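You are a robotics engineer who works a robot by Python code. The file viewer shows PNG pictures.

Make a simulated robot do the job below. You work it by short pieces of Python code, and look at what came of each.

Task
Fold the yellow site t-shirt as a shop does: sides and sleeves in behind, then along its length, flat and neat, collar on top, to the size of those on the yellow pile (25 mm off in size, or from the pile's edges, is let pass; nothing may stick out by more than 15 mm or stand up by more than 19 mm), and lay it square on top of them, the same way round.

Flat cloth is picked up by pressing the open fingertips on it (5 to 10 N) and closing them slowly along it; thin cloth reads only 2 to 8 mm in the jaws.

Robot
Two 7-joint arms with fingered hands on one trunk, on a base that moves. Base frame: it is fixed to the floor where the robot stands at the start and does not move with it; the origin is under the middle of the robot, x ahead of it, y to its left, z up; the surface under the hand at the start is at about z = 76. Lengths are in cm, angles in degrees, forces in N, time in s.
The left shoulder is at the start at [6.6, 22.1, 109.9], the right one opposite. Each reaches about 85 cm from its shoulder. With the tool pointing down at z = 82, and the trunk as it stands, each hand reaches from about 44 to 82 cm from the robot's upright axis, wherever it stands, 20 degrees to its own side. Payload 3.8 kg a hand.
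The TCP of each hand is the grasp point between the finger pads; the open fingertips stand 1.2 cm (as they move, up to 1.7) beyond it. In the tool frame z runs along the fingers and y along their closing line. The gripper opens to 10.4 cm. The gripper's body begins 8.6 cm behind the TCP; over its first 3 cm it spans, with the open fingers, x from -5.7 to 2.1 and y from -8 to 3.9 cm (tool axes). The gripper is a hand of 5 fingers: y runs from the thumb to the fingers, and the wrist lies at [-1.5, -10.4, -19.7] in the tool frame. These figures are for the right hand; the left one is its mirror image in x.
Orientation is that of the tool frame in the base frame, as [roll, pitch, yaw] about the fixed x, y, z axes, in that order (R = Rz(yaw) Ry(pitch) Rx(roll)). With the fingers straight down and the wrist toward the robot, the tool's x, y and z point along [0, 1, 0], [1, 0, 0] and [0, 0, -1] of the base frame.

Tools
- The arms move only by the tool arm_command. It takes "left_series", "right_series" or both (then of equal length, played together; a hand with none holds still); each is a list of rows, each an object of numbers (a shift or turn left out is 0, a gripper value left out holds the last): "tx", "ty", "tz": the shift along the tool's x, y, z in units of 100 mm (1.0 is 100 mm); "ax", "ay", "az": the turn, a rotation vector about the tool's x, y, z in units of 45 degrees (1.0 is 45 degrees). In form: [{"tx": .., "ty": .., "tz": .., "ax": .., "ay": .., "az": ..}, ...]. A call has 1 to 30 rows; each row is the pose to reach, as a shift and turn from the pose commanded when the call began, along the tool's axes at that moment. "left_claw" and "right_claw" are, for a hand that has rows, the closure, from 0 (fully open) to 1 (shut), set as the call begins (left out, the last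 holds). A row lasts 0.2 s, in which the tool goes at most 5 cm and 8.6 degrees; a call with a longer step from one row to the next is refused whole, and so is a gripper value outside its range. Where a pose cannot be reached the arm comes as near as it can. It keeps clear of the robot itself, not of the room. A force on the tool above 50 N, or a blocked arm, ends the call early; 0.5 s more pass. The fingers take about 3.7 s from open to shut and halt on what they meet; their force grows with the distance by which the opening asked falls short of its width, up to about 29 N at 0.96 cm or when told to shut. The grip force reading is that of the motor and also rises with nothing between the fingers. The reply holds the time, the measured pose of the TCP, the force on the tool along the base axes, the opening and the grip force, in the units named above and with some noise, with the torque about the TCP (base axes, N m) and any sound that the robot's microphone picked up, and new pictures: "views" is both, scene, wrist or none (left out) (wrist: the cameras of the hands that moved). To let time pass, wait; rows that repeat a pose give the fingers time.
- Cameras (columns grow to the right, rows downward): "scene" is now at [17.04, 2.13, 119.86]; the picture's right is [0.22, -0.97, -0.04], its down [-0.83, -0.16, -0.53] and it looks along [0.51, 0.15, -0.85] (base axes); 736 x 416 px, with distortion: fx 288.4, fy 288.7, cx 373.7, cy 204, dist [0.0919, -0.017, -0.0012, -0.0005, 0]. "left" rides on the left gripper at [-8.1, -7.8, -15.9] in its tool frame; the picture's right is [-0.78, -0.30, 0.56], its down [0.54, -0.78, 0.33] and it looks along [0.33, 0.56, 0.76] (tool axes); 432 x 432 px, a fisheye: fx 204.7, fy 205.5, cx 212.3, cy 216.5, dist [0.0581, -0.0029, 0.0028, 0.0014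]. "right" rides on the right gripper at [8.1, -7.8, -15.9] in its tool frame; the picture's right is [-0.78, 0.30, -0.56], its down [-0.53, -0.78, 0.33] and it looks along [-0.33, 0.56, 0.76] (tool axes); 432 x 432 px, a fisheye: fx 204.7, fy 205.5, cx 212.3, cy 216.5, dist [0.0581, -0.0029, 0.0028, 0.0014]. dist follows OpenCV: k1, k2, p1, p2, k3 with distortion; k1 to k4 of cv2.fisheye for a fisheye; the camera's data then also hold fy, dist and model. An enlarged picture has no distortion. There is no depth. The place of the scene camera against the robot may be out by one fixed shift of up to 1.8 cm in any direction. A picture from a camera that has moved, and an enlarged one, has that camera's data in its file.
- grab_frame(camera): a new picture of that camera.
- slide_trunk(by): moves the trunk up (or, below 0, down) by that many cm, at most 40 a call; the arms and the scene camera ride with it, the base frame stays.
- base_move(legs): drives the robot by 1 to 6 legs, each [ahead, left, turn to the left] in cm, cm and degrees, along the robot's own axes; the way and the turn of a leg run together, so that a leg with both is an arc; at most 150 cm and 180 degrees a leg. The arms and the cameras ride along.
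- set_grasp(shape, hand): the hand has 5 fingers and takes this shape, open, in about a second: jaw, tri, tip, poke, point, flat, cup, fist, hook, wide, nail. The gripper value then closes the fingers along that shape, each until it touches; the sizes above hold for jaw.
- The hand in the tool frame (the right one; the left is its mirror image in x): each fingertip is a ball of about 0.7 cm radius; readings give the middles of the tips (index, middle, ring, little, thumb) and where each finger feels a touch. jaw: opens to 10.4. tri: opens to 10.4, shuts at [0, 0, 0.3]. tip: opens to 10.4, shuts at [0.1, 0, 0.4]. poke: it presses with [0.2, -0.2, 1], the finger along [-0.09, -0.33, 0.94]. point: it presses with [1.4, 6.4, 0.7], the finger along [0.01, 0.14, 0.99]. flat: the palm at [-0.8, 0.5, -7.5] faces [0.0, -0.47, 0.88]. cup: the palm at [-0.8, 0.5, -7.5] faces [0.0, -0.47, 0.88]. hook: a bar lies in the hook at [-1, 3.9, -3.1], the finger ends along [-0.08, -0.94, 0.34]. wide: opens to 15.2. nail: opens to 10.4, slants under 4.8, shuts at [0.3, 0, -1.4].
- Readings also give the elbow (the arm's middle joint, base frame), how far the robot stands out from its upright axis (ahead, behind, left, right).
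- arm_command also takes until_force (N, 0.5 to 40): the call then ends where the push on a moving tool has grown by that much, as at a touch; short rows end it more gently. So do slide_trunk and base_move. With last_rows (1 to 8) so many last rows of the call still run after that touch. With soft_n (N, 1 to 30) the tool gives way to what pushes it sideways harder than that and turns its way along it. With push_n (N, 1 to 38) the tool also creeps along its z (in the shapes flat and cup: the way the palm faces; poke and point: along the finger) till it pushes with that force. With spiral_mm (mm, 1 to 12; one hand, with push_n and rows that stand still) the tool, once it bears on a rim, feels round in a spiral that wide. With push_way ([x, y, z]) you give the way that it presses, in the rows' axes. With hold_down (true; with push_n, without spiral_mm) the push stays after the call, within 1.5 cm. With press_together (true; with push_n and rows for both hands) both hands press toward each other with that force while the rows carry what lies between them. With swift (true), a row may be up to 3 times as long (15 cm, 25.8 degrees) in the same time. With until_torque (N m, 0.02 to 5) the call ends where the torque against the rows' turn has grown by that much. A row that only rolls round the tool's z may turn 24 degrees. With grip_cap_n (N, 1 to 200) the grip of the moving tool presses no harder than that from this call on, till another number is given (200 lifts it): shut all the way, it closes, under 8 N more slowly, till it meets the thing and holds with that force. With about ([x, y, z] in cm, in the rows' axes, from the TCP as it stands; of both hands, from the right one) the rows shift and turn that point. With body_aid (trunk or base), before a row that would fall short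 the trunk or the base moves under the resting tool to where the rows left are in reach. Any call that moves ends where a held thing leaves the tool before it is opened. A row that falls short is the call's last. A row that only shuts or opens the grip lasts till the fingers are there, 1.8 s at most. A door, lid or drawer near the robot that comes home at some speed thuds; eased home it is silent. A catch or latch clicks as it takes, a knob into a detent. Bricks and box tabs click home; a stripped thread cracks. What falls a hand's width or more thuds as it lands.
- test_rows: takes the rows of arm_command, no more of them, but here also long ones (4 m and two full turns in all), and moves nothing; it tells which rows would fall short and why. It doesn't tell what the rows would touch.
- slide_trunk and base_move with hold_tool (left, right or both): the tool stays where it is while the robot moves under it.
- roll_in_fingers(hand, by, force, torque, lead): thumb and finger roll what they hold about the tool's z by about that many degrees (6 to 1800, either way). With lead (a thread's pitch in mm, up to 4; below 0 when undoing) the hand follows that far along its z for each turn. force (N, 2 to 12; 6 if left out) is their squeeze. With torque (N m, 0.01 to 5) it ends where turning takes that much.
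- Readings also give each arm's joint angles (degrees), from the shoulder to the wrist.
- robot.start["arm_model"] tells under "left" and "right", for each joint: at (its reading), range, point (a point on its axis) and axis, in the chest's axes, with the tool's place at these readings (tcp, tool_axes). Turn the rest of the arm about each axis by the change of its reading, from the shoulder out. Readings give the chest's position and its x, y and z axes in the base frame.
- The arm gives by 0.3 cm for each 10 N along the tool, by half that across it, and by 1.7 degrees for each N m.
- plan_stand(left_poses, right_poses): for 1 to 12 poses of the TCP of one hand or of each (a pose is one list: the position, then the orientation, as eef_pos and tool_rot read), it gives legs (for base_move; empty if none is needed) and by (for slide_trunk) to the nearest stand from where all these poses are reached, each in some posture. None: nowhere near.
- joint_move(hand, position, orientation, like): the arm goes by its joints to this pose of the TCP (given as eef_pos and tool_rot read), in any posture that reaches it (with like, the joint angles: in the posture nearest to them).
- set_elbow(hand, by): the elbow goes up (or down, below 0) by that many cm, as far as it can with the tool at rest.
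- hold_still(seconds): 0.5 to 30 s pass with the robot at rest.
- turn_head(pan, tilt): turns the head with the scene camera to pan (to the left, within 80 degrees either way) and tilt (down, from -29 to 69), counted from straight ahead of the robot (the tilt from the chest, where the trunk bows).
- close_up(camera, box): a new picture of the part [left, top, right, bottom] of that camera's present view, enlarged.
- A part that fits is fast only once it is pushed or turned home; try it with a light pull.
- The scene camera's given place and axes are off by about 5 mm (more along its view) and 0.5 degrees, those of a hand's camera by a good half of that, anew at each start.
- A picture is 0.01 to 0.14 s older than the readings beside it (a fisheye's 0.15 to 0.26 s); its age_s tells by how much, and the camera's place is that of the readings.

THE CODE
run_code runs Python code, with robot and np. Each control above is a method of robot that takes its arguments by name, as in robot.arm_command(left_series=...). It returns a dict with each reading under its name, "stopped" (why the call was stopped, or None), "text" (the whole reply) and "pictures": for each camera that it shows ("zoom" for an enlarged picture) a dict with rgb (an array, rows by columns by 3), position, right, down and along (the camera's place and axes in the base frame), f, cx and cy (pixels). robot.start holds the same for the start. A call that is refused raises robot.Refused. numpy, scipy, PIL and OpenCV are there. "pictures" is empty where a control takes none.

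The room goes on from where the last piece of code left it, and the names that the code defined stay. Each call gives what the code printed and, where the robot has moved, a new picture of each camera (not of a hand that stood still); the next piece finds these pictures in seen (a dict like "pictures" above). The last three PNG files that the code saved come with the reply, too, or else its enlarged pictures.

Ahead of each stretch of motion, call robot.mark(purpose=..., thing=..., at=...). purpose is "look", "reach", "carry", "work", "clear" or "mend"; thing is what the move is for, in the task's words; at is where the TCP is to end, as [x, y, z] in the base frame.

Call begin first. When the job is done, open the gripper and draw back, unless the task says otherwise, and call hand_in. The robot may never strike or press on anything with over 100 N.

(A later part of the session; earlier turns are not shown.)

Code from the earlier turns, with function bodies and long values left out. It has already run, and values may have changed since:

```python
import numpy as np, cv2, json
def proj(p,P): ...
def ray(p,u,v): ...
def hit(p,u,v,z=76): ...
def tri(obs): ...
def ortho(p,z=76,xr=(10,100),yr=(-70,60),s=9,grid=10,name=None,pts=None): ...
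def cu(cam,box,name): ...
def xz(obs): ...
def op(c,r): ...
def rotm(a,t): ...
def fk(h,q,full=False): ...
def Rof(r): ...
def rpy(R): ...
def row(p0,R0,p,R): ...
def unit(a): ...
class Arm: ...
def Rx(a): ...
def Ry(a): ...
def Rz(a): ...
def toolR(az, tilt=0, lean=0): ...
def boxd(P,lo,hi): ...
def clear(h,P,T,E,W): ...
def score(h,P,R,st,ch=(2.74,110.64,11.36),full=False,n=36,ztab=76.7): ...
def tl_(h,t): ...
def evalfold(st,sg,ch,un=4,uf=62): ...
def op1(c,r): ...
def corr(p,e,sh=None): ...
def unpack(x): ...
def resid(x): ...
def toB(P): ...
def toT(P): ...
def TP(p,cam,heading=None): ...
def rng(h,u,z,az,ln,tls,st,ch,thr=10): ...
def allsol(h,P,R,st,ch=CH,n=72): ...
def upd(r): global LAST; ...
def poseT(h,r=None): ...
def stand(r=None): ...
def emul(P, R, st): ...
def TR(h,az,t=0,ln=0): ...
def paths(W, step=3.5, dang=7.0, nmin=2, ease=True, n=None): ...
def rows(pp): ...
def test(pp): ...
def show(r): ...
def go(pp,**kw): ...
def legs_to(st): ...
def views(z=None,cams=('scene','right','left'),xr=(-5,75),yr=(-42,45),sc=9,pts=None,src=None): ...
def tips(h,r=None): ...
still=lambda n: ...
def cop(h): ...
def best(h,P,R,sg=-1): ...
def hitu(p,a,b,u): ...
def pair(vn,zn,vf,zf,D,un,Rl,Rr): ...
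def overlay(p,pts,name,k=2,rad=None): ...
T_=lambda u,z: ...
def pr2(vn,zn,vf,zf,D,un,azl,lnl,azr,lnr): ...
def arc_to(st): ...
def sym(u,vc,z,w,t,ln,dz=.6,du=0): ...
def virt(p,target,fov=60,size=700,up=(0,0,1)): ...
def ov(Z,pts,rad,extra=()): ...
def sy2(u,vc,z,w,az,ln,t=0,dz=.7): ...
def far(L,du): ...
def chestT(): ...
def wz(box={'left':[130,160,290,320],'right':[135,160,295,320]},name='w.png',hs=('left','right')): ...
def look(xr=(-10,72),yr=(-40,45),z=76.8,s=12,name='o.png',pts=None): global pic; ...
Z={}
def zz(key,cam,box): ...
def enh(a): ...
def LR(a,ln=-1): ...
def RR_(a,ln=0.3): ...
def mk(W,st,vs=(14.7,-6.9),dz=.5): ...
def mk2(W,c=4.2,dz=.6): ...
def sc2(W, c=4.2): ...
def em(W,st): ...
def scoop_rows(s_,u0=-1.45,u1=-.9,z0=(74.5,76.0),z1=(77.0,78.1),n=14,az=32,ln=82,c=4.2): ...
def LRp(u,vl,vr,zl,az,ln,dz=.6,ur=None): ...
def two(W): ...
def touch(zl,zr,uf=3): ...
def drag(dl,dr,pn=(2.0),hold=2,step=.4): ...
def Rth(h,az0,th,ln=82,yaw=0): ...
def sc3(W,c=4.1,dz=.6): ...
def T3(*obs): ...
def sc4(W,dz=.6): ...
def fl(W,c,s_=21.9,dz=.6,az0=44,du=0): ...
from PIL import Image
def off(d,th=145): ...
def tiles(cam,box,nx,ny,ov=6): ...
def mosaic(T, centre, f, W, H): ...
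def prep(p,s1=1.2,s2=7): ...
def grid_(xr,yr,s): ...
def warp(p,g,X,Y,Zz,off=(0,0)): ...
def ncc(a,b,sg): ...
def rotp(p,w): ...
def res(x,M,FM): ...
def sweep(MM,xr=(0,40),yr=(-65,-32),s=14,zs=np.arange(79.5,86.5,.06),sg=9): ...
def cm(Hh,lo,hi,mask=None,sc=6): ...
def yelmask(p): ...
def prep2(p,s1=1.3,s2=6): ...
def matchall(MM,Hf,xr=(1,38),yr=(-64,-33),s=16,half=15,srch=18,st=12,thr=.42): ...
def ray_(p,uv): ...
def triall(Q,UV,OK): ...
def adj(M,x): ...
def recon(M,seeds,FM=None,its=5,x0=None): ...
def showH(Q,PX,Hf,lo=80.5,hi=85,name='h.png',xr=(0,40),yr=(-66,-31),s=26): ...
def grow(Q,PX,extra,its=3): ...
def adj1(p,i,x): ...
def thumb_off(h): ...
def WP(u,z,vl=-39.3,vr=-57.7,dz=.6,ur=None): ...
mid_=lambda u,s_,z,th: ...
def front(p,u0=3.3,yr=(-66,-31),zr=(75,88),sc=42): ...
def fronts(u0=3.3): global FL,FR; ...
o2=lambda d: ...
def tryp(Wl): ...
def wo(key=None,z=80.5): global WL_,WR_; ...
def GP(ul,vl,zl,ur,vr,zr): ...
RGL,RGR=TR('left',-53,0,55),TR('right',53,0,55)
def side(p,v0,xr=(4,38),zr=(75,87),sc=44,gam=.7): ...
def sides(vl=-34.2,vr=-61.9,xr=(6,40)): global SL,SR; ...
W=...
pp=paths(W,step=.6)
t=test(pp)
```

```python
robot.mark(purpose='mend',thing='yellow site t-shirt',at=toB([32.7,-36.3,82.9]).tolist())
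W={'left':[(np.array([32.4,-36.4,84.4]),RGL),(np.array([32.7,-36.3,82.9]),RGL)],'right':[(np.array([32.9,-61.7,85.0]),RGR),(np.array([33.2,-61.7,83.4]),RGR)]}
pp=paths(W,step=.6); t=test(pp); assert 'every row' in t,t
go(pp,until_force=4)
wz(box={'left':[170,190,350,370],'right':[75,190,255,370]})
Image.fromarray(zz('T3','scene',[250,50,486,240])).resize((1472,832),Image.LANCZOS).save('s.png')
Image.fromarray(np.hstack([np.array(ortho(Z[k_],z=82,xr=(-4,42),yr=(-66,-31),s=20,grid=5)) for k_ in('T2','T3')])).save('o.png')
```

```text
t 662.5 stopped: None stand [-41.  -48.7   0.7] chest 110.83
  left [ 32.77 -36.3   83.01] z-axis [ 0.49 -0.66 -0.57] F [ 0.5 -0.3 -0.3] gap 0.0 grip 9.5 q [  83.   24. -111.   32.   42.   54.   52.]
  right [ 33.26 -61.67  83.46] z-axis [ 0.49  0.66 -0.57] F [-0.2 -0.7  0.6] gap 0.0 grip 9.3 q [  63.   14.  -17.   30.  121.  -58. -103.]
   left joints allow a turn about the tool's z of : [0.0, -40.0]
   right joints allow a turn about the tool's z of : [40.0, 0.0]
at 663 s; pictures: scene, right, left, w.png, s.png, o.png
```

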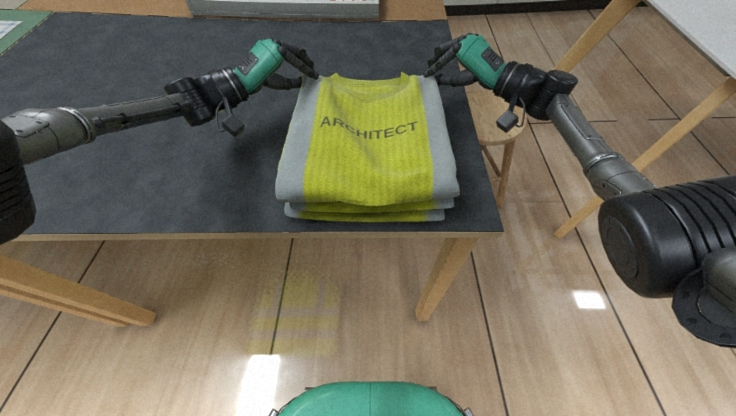

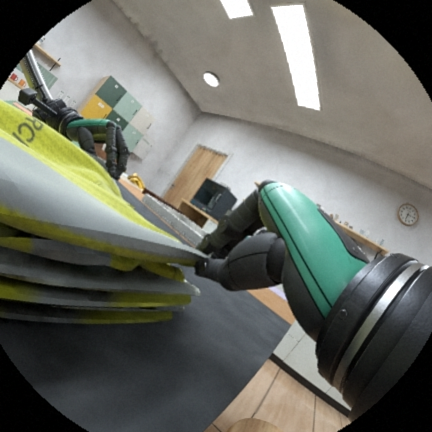

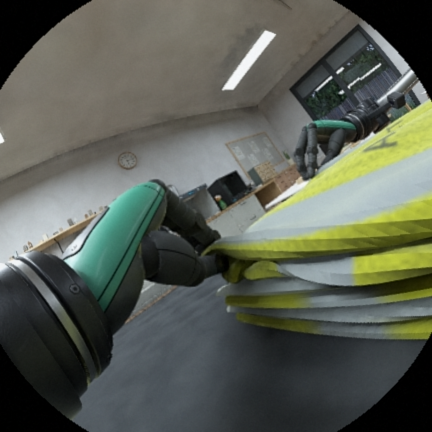

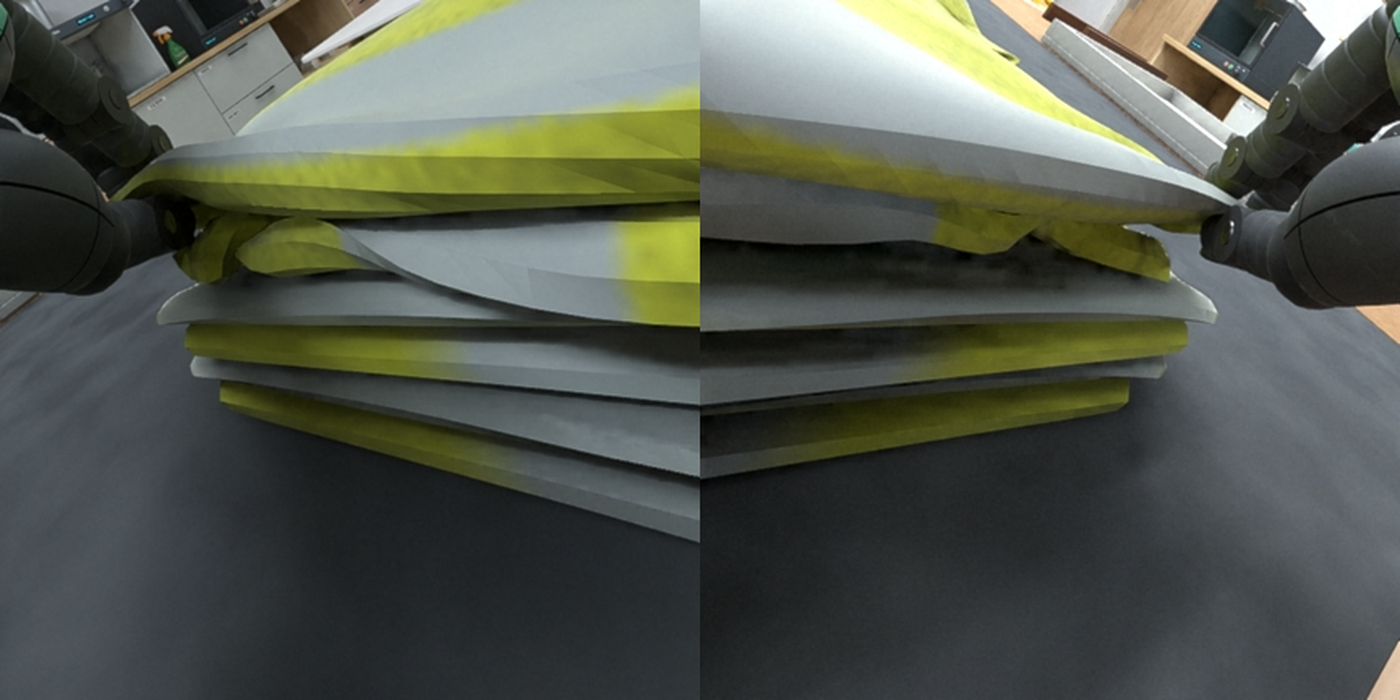

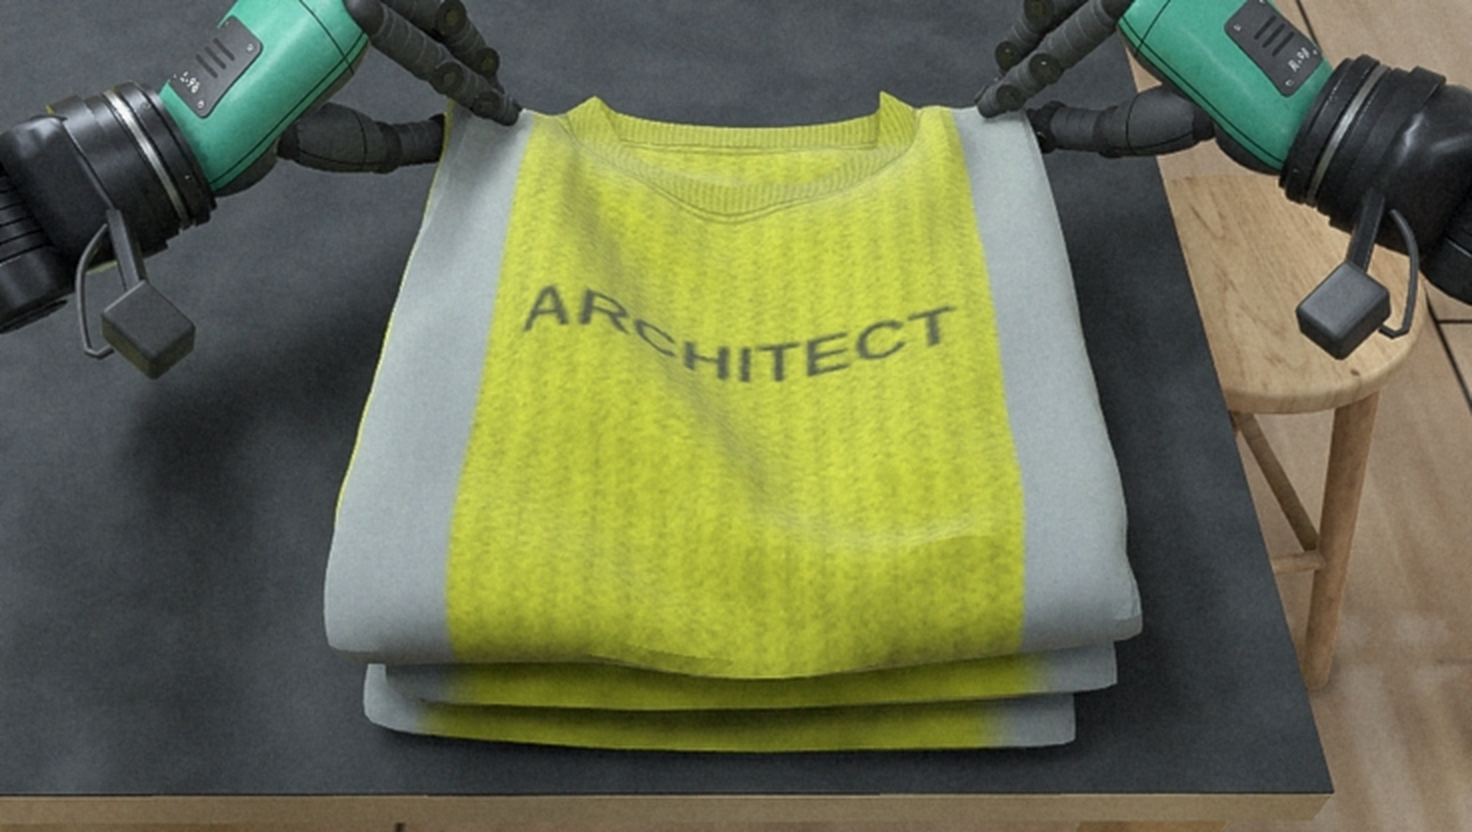

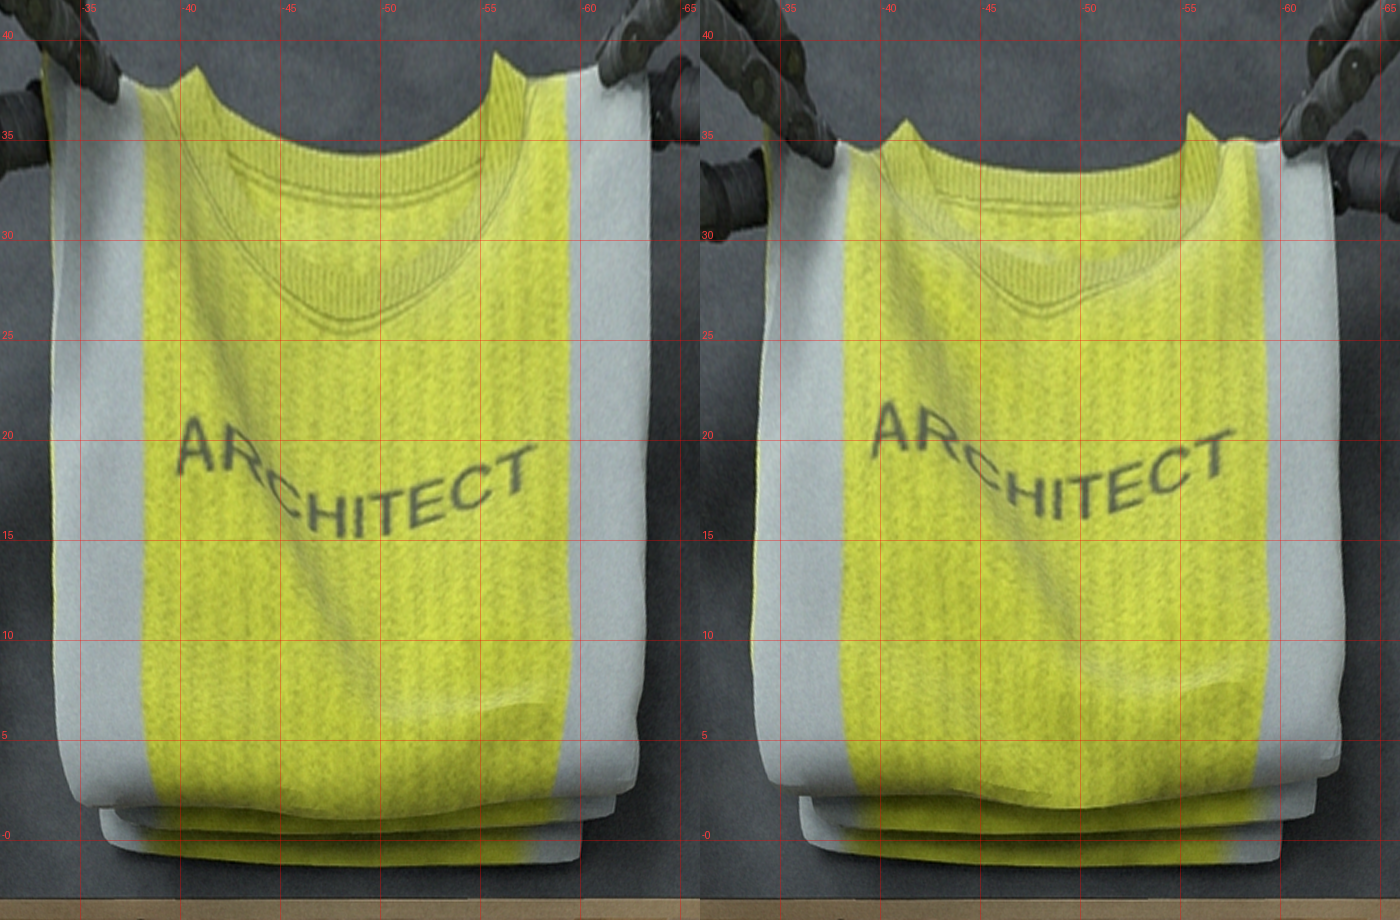

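```python
robot.mark(purpose='clear',thing='yellow site t-shirt',at=toB([18,-36,93]).tolist())
PL_,PR_=poseT('left')[0].copy(),poseT('right')[0].copy()
o3=lambda d:((PL_+np.array(d),RGL),(PR_+np.array(d)*[1,-1,1],RGR))
pre=two([o3([0,0,.05]),o3([0,0,.15]),o3([0,-.1,.25]),o3([0,-.1,.3]),o3([0,.2,.3]),o3([0,.8,.3]),o3([-.1,1.6,.3]),o3([-.3,2.6,.4])])
Wp=two([o3([-.3,2.6,.4]),o3([-1.2,5,2]),LRp(27,-30.5,-67,90,45,42),LRp(18,-36,-61,93,33,28)])
p2=paths(Wp,step=2.4); k0=[i for i,(P,R) in enumerate(p2['left']) if P[1]-PL_[1]>3.3][0]
pp={h:pre[h]+p2[h][k0:] for h in pre}; t=test(pp); print(t,len(pp['left'])); assert 'every row' in t
print(np.array([p[0] for p in pp['left']]).round(1)[6:12])
go(pp,left_claw=.74,right_claw=.74)
look(xr=(-5,45),yr=(-70,-25),z=82,s=18)
```

```text
every row is in reach 19
[[ 32.7 -34.7  83.3]
 [ 32.5 -33.7  83.4]
 [ 32.  -31.9  84.3]
 [ 31.1 -31.1  85.7]
 [ 29.9 -30.8  87.3]
 [ 28.4 -30.6  89. ]]
t 666.8 stopped: None stand [-41.  -48.7   0.7] chest 110.87
  left [ 18.04 -35.99  93.04] z-axis [ 0.39 -0.25 -0.88] F [ 1.2 -0.2 -0.8] gap 2.87 grip 0.0 q [ 120.   61. -119.  115.   37.  -20.   62.]
  right [ 17.99 -60.91  93.63] z-axis [ 0.39  0.25 -0.88] F [ 0.1 -0.7  0.4] gap 2.7 grip 0.1 q [ 53.  55. -41. 116.  51. -44.  19.]
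   left joints allow a turn about the tool's z of : [20.0, -150.0]
   right joints allow a turn about the tool's z of : [100.0, -190.0]
at 667 s; pictures: scene, right, left, o.png
```

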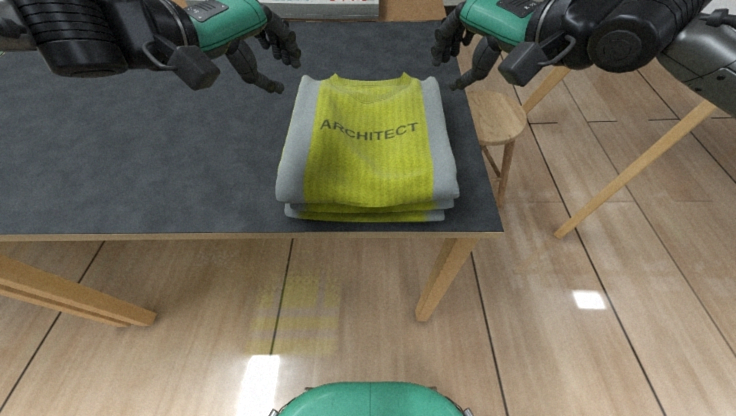

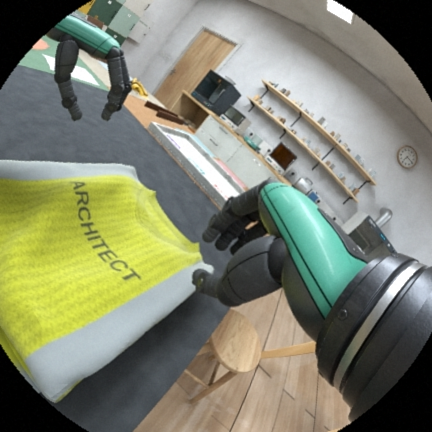

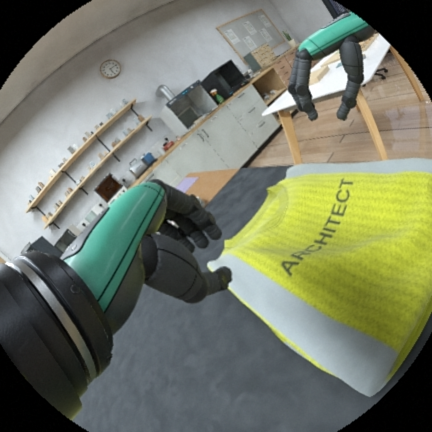

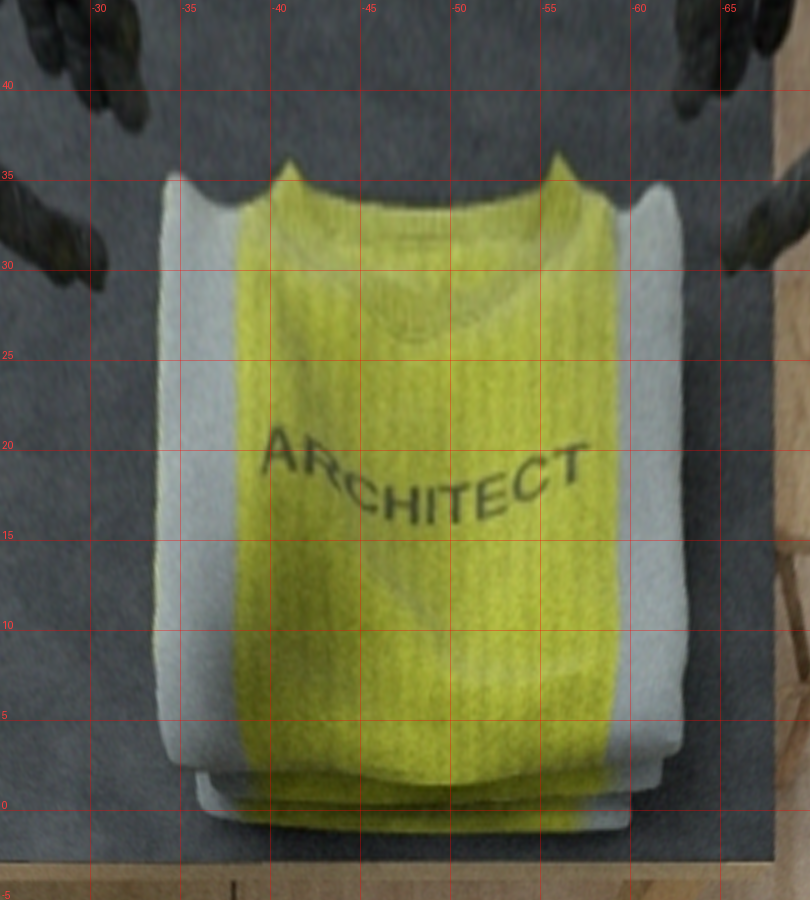

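```python
def shoot(bl=[200,150,428,405],br=[4,150,225,405],bs=[268,62,468,228],C=[17,-48.4,83]):
    M_={'L':mosaic(tiles('left',bl,3,3),C,700,1400,1300),'R':mosaic(tiles('right',br,3,3),C,700,1400,1300),'S':mosaic(tiles('scene',bs,2,3),[15,-48.4,82],1900,1300,1150)}
    for n in 'LRS': Image.fromarray(M_[n]['rgb']).save(f'm{n}.png')
    return M_
M3=shoot()
```

```text
Traceback (most recent call last):
  File "code266", line 5, in <module>
    M3=shoot()
  File "code266", line 2, in shoot
    M_={'L':mosaic(tiles('left',bl,3,3),C,700,1400,1300),'R':mosaic(tiles('right',br,3,3),C,700,1400,1300),'S':mosaic(tiles('scene',bs,2,3),[15,-48.4,82],1900,1300,1150)}
                   ~~~~~^^^^^^^^^^^^^^^
  File "code230", line 13, in tiles
    T.append(TP(robot.close_up(camera=cam,box=[int(round(t)) for t in b])['pictures']['zoom'],cam))
                ~~~~~~~~~~~~~~^^^^^^^^^^^^^^^^^^^^^^^^^^^^^^^^^^^^^^^^^^^
Refused: 434 is not a number from 0 to 432
at 667 s; pictures: 1214_zoom.png, 1215_zoom.png, 1216_zoom.png
```

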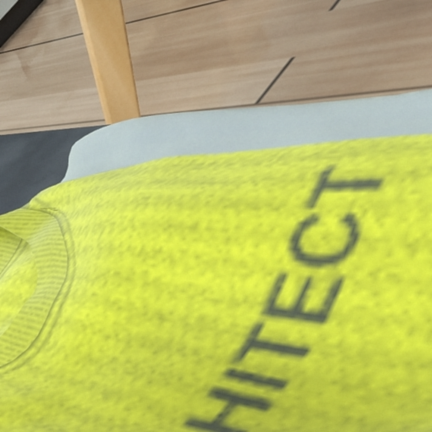

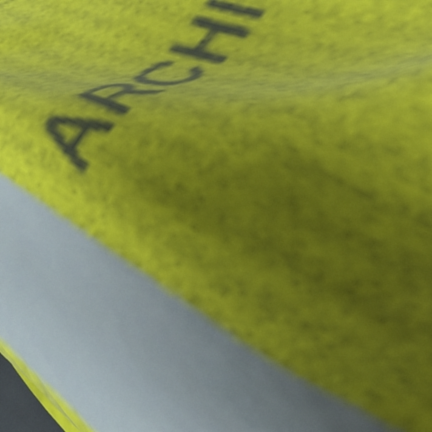

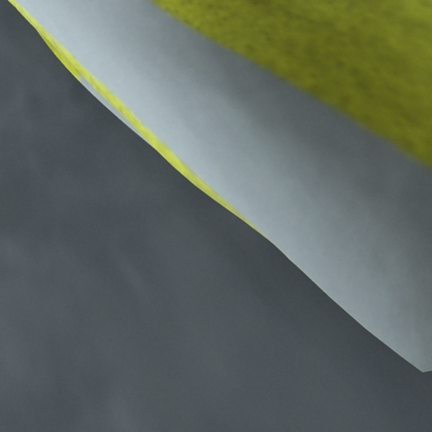

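```python
def shoot(bl=[200,150,426,405],br=[6,150,225,405],bs=[268,62,468,228],C=[14,-48.4,83]):
    M_={'L':mosaic(tiles('left',bl,3,3),C,620,1400,1300),'R':mosaic(tiles('right',br,3,3),C,620,1400,1300),'S':mosaic(tiles('scene',bs,2,3),[15,-48.4,82],1900,1300,1150)}
    for n in 'LRS': Image.fromarray(M_[n]['rgb']).save(f'm{n}.png')
    return M_
M3=shoot()
```

```text
at 667 s; pictures: mL.png, mR.png, mS.png
```

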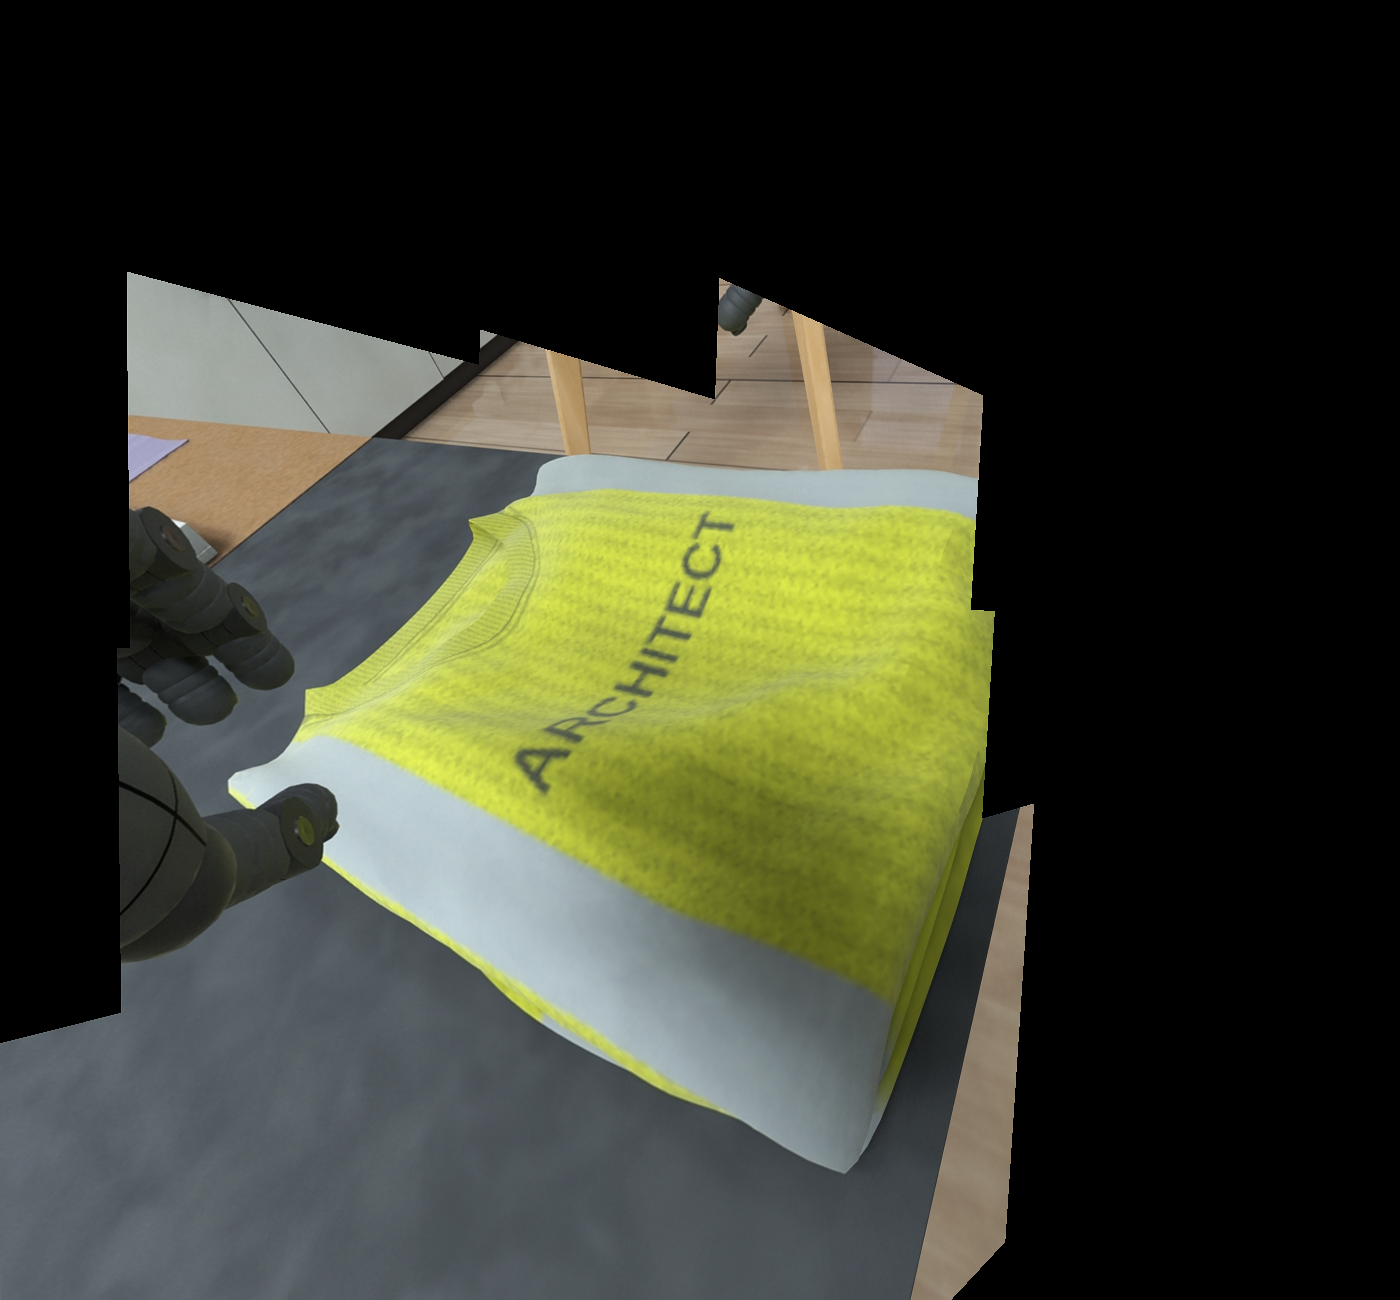

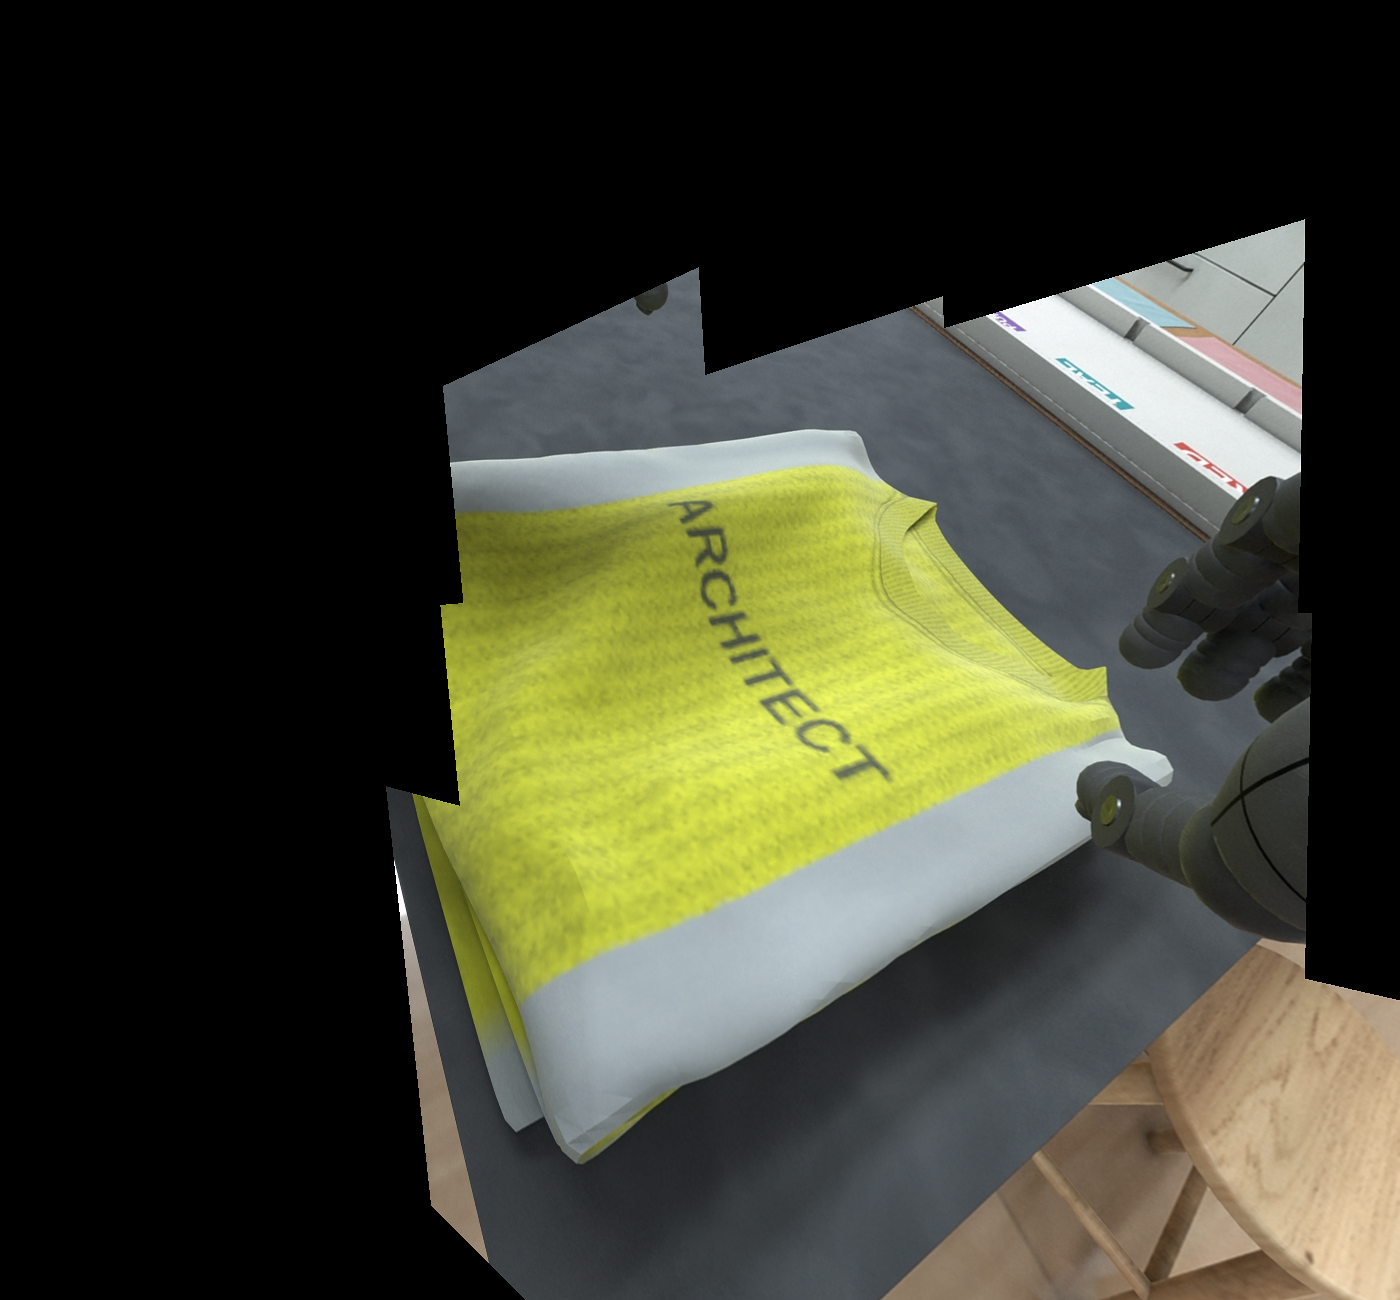

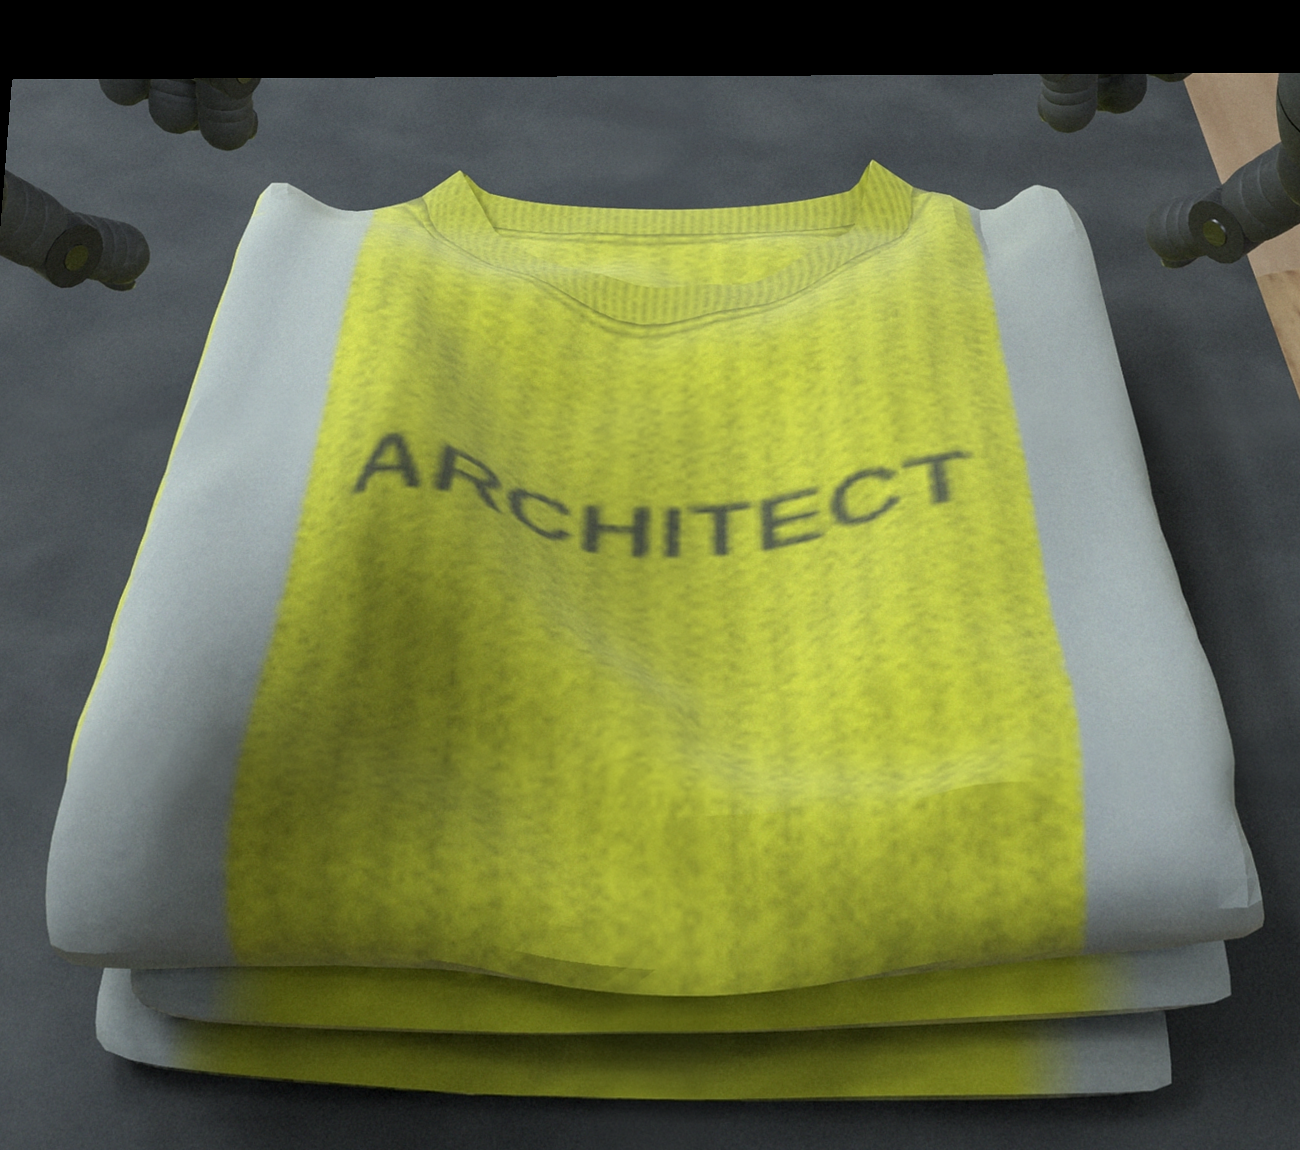

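```python
FM3={'Ltip':((305,689),(937,502),(460,171)),'Rtip':((469,519),(1106,667),(872,160)),'Lstripe':((295,741),(878,479),(374,209)),'Afoot':((546,792),(670,504),(357,489)),'Tfoot':((732,525),(846,777),(948,501)),'Lsh':((229,782),(855,432),(275,184)),'Rsh':((545,464),(1166,760),(1045,186))}
for n,f in FM3.items():
    X,e=tri([(M3[c],*t) for c,t in zip('LRS',f) if t]); print(n,X.round(1),e)
seeds3=[(30,-39,84),(30,-58,83.3),(17,-40.3,84.6),(17,-56.8,84.1),(27,-49,82.2),(17,-49,83),(33,-48,81.3),(10,-50,83.3),(23,-40,84.6),(23,-57,83.9),(23,-46,83),(11,-57,84),(11,-42,84.5),(5,-49,83.6),(6,-57,84),(5,-40,84)]
FM3b={k_:v for k_,v in FM3.items() if k_ not in('Lsh','Rsh')}
x3,PX4,Hf4=recon(M3,seeds3,FM3b,its=6); Q3=adj(M3,x3); print(x3.round(1)); showH(Q3,PX4,Hf4,hi=85.6); print(np.percentile(PX4[:,2],[0,10,50,90,100]).round(2))
for n,f in FM3.items(): print(n,tri([(Q3[c],*t) for c,t in zip('LRS',f) if t])[0].round(1))
```

```text
Ltip [ 38.  -40.7  80.6] [0.26, 0.24, 0.2]
Rtip [ 38.  -56.1  80.8] [0.35, 0.22, 0.17]
Lstripe [ 34.5 -37.9  81.1] [0.29, 0.14, 0.32]
Afoot [ 16.4 -40.   83.9] [0.27, 0.15, 0.25]
Tfoot [ 16.4 -56.5  83.3] [0.3, 0.19, 0.26]
Lsh [ 33.8 -34.7  82.7] [0.3, 0.21, 0.28]
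Rsh [ 34.7 -61.8  81.7] [0.39, 0.2, 0.27]
0 844 810 0.011
1 1029 1020 0.009
2 1055 1050 0.008
3 1058 1051 0.008
4 1071 1063 0.008
5 1074 1066 0.008
[-1.8  0.2 -0.6 -0.4 -0.1  1.2  0.7  0.1  0.9  0.5 -0.2 -0.8  0.8 -0.2 -0.4 -0.   0.2 -0.4]
[80.52 81.34 83.03 84.08 84.73]
Ltip [ 37.3 -40.9  81.1]
Rtip [ 36.9 -56.   81.5]
Lstripe [ 33.9 -38.1  81.5]
Afoot [ 16.2 -40.2  84.1]
Tfoot [ 15.9 -56.5  83.9]
Lsh [ 33.4 -35.   83. ]
Rsh [ 33.5 -61.6  82.5]
at 667 s; pictures: h.png
```

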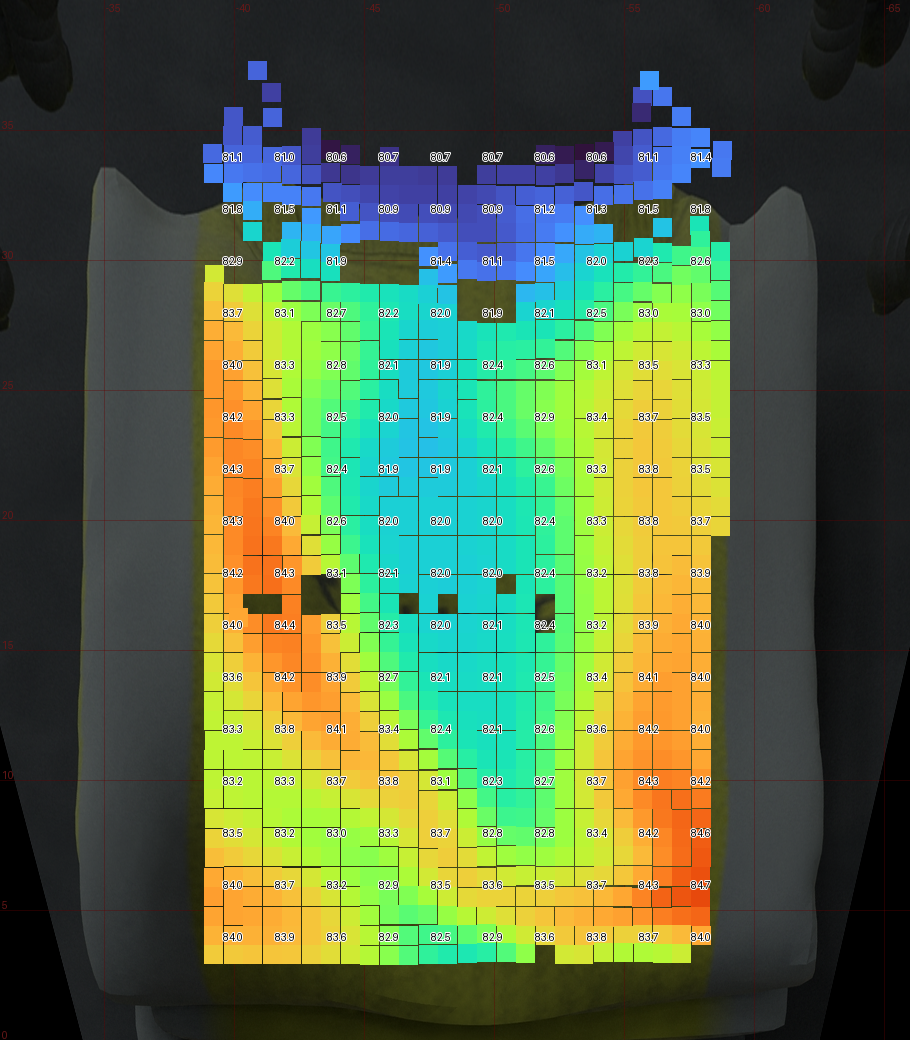

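```python
robot.mark(purpose='work',thing='yellow site t-shirt',at=toB([18,-36,93]).tolist())
for h in ('left','right'): r=upd(robot.set_grasp(shape='flat',hand=h))
show(r)
for h in ('left','right'):
    P,R=poseT(h); T_=(tips(h)-P)@R; nrm=np.array([0,-.47,.88]); nrm/=np.linalg.norm(nrm); fd=np.array([0,nrm[2],-nrm[1]])
    pm=np.array([-.8 if h=='right' else .8,.5,-7.5]); print(h); print(np.c_[T_,(T_-pm)@fd,(T_-pm)@nrm].round(1))
wz(box={'left':[40,60,340,360],'right':[90,60,390,360]})
```

```text
t 668.6 stopped: None stand [-41.  -48.7   0.7] chest 110.87
  left [ 17.99 -35.99  92.99] z-axis [ 0.39 -0.25 -0.88] F [ 1.2 -0.  -0.6] gap 0.0 grip 0.1 q [ 120.   61. -119.  115.   37.  -20.   62.]
  right [ 18.02 -60.91  93.64] z-axis [ 0.39  0.26 -0.88] F [ 0.2 -0.5  0.4] gap 0.0 grip 0.1 q [ 53.  55. -41. 115.  52. -44.  19.]
left
[[-1.2  9.6 -2.4 10.5  0.2]
 [ 1.2 10.6 -1.9 11.5  0.2]
 [ 3.2  9.8 -2.4 10.6  0.1]
 [ 5.5  7.6 -3.6  8.1  0.1]
 [-4.1  5.7 -4.7  5.9  0. ]]
right
[[ 1.2  9.4 -2.2 10.3  0.5]
 [-1.1 10.2 -1.4 11.4  0.8]
 [-3.2  9.5 -2.  10.5  0.6]
 [-5.5  7.  -3.   7.9  0.9]
 [ 4.7  5.4 -4.6  5.7  0.2]]
at 669 s; pictures: scene, right, left, w.png
```

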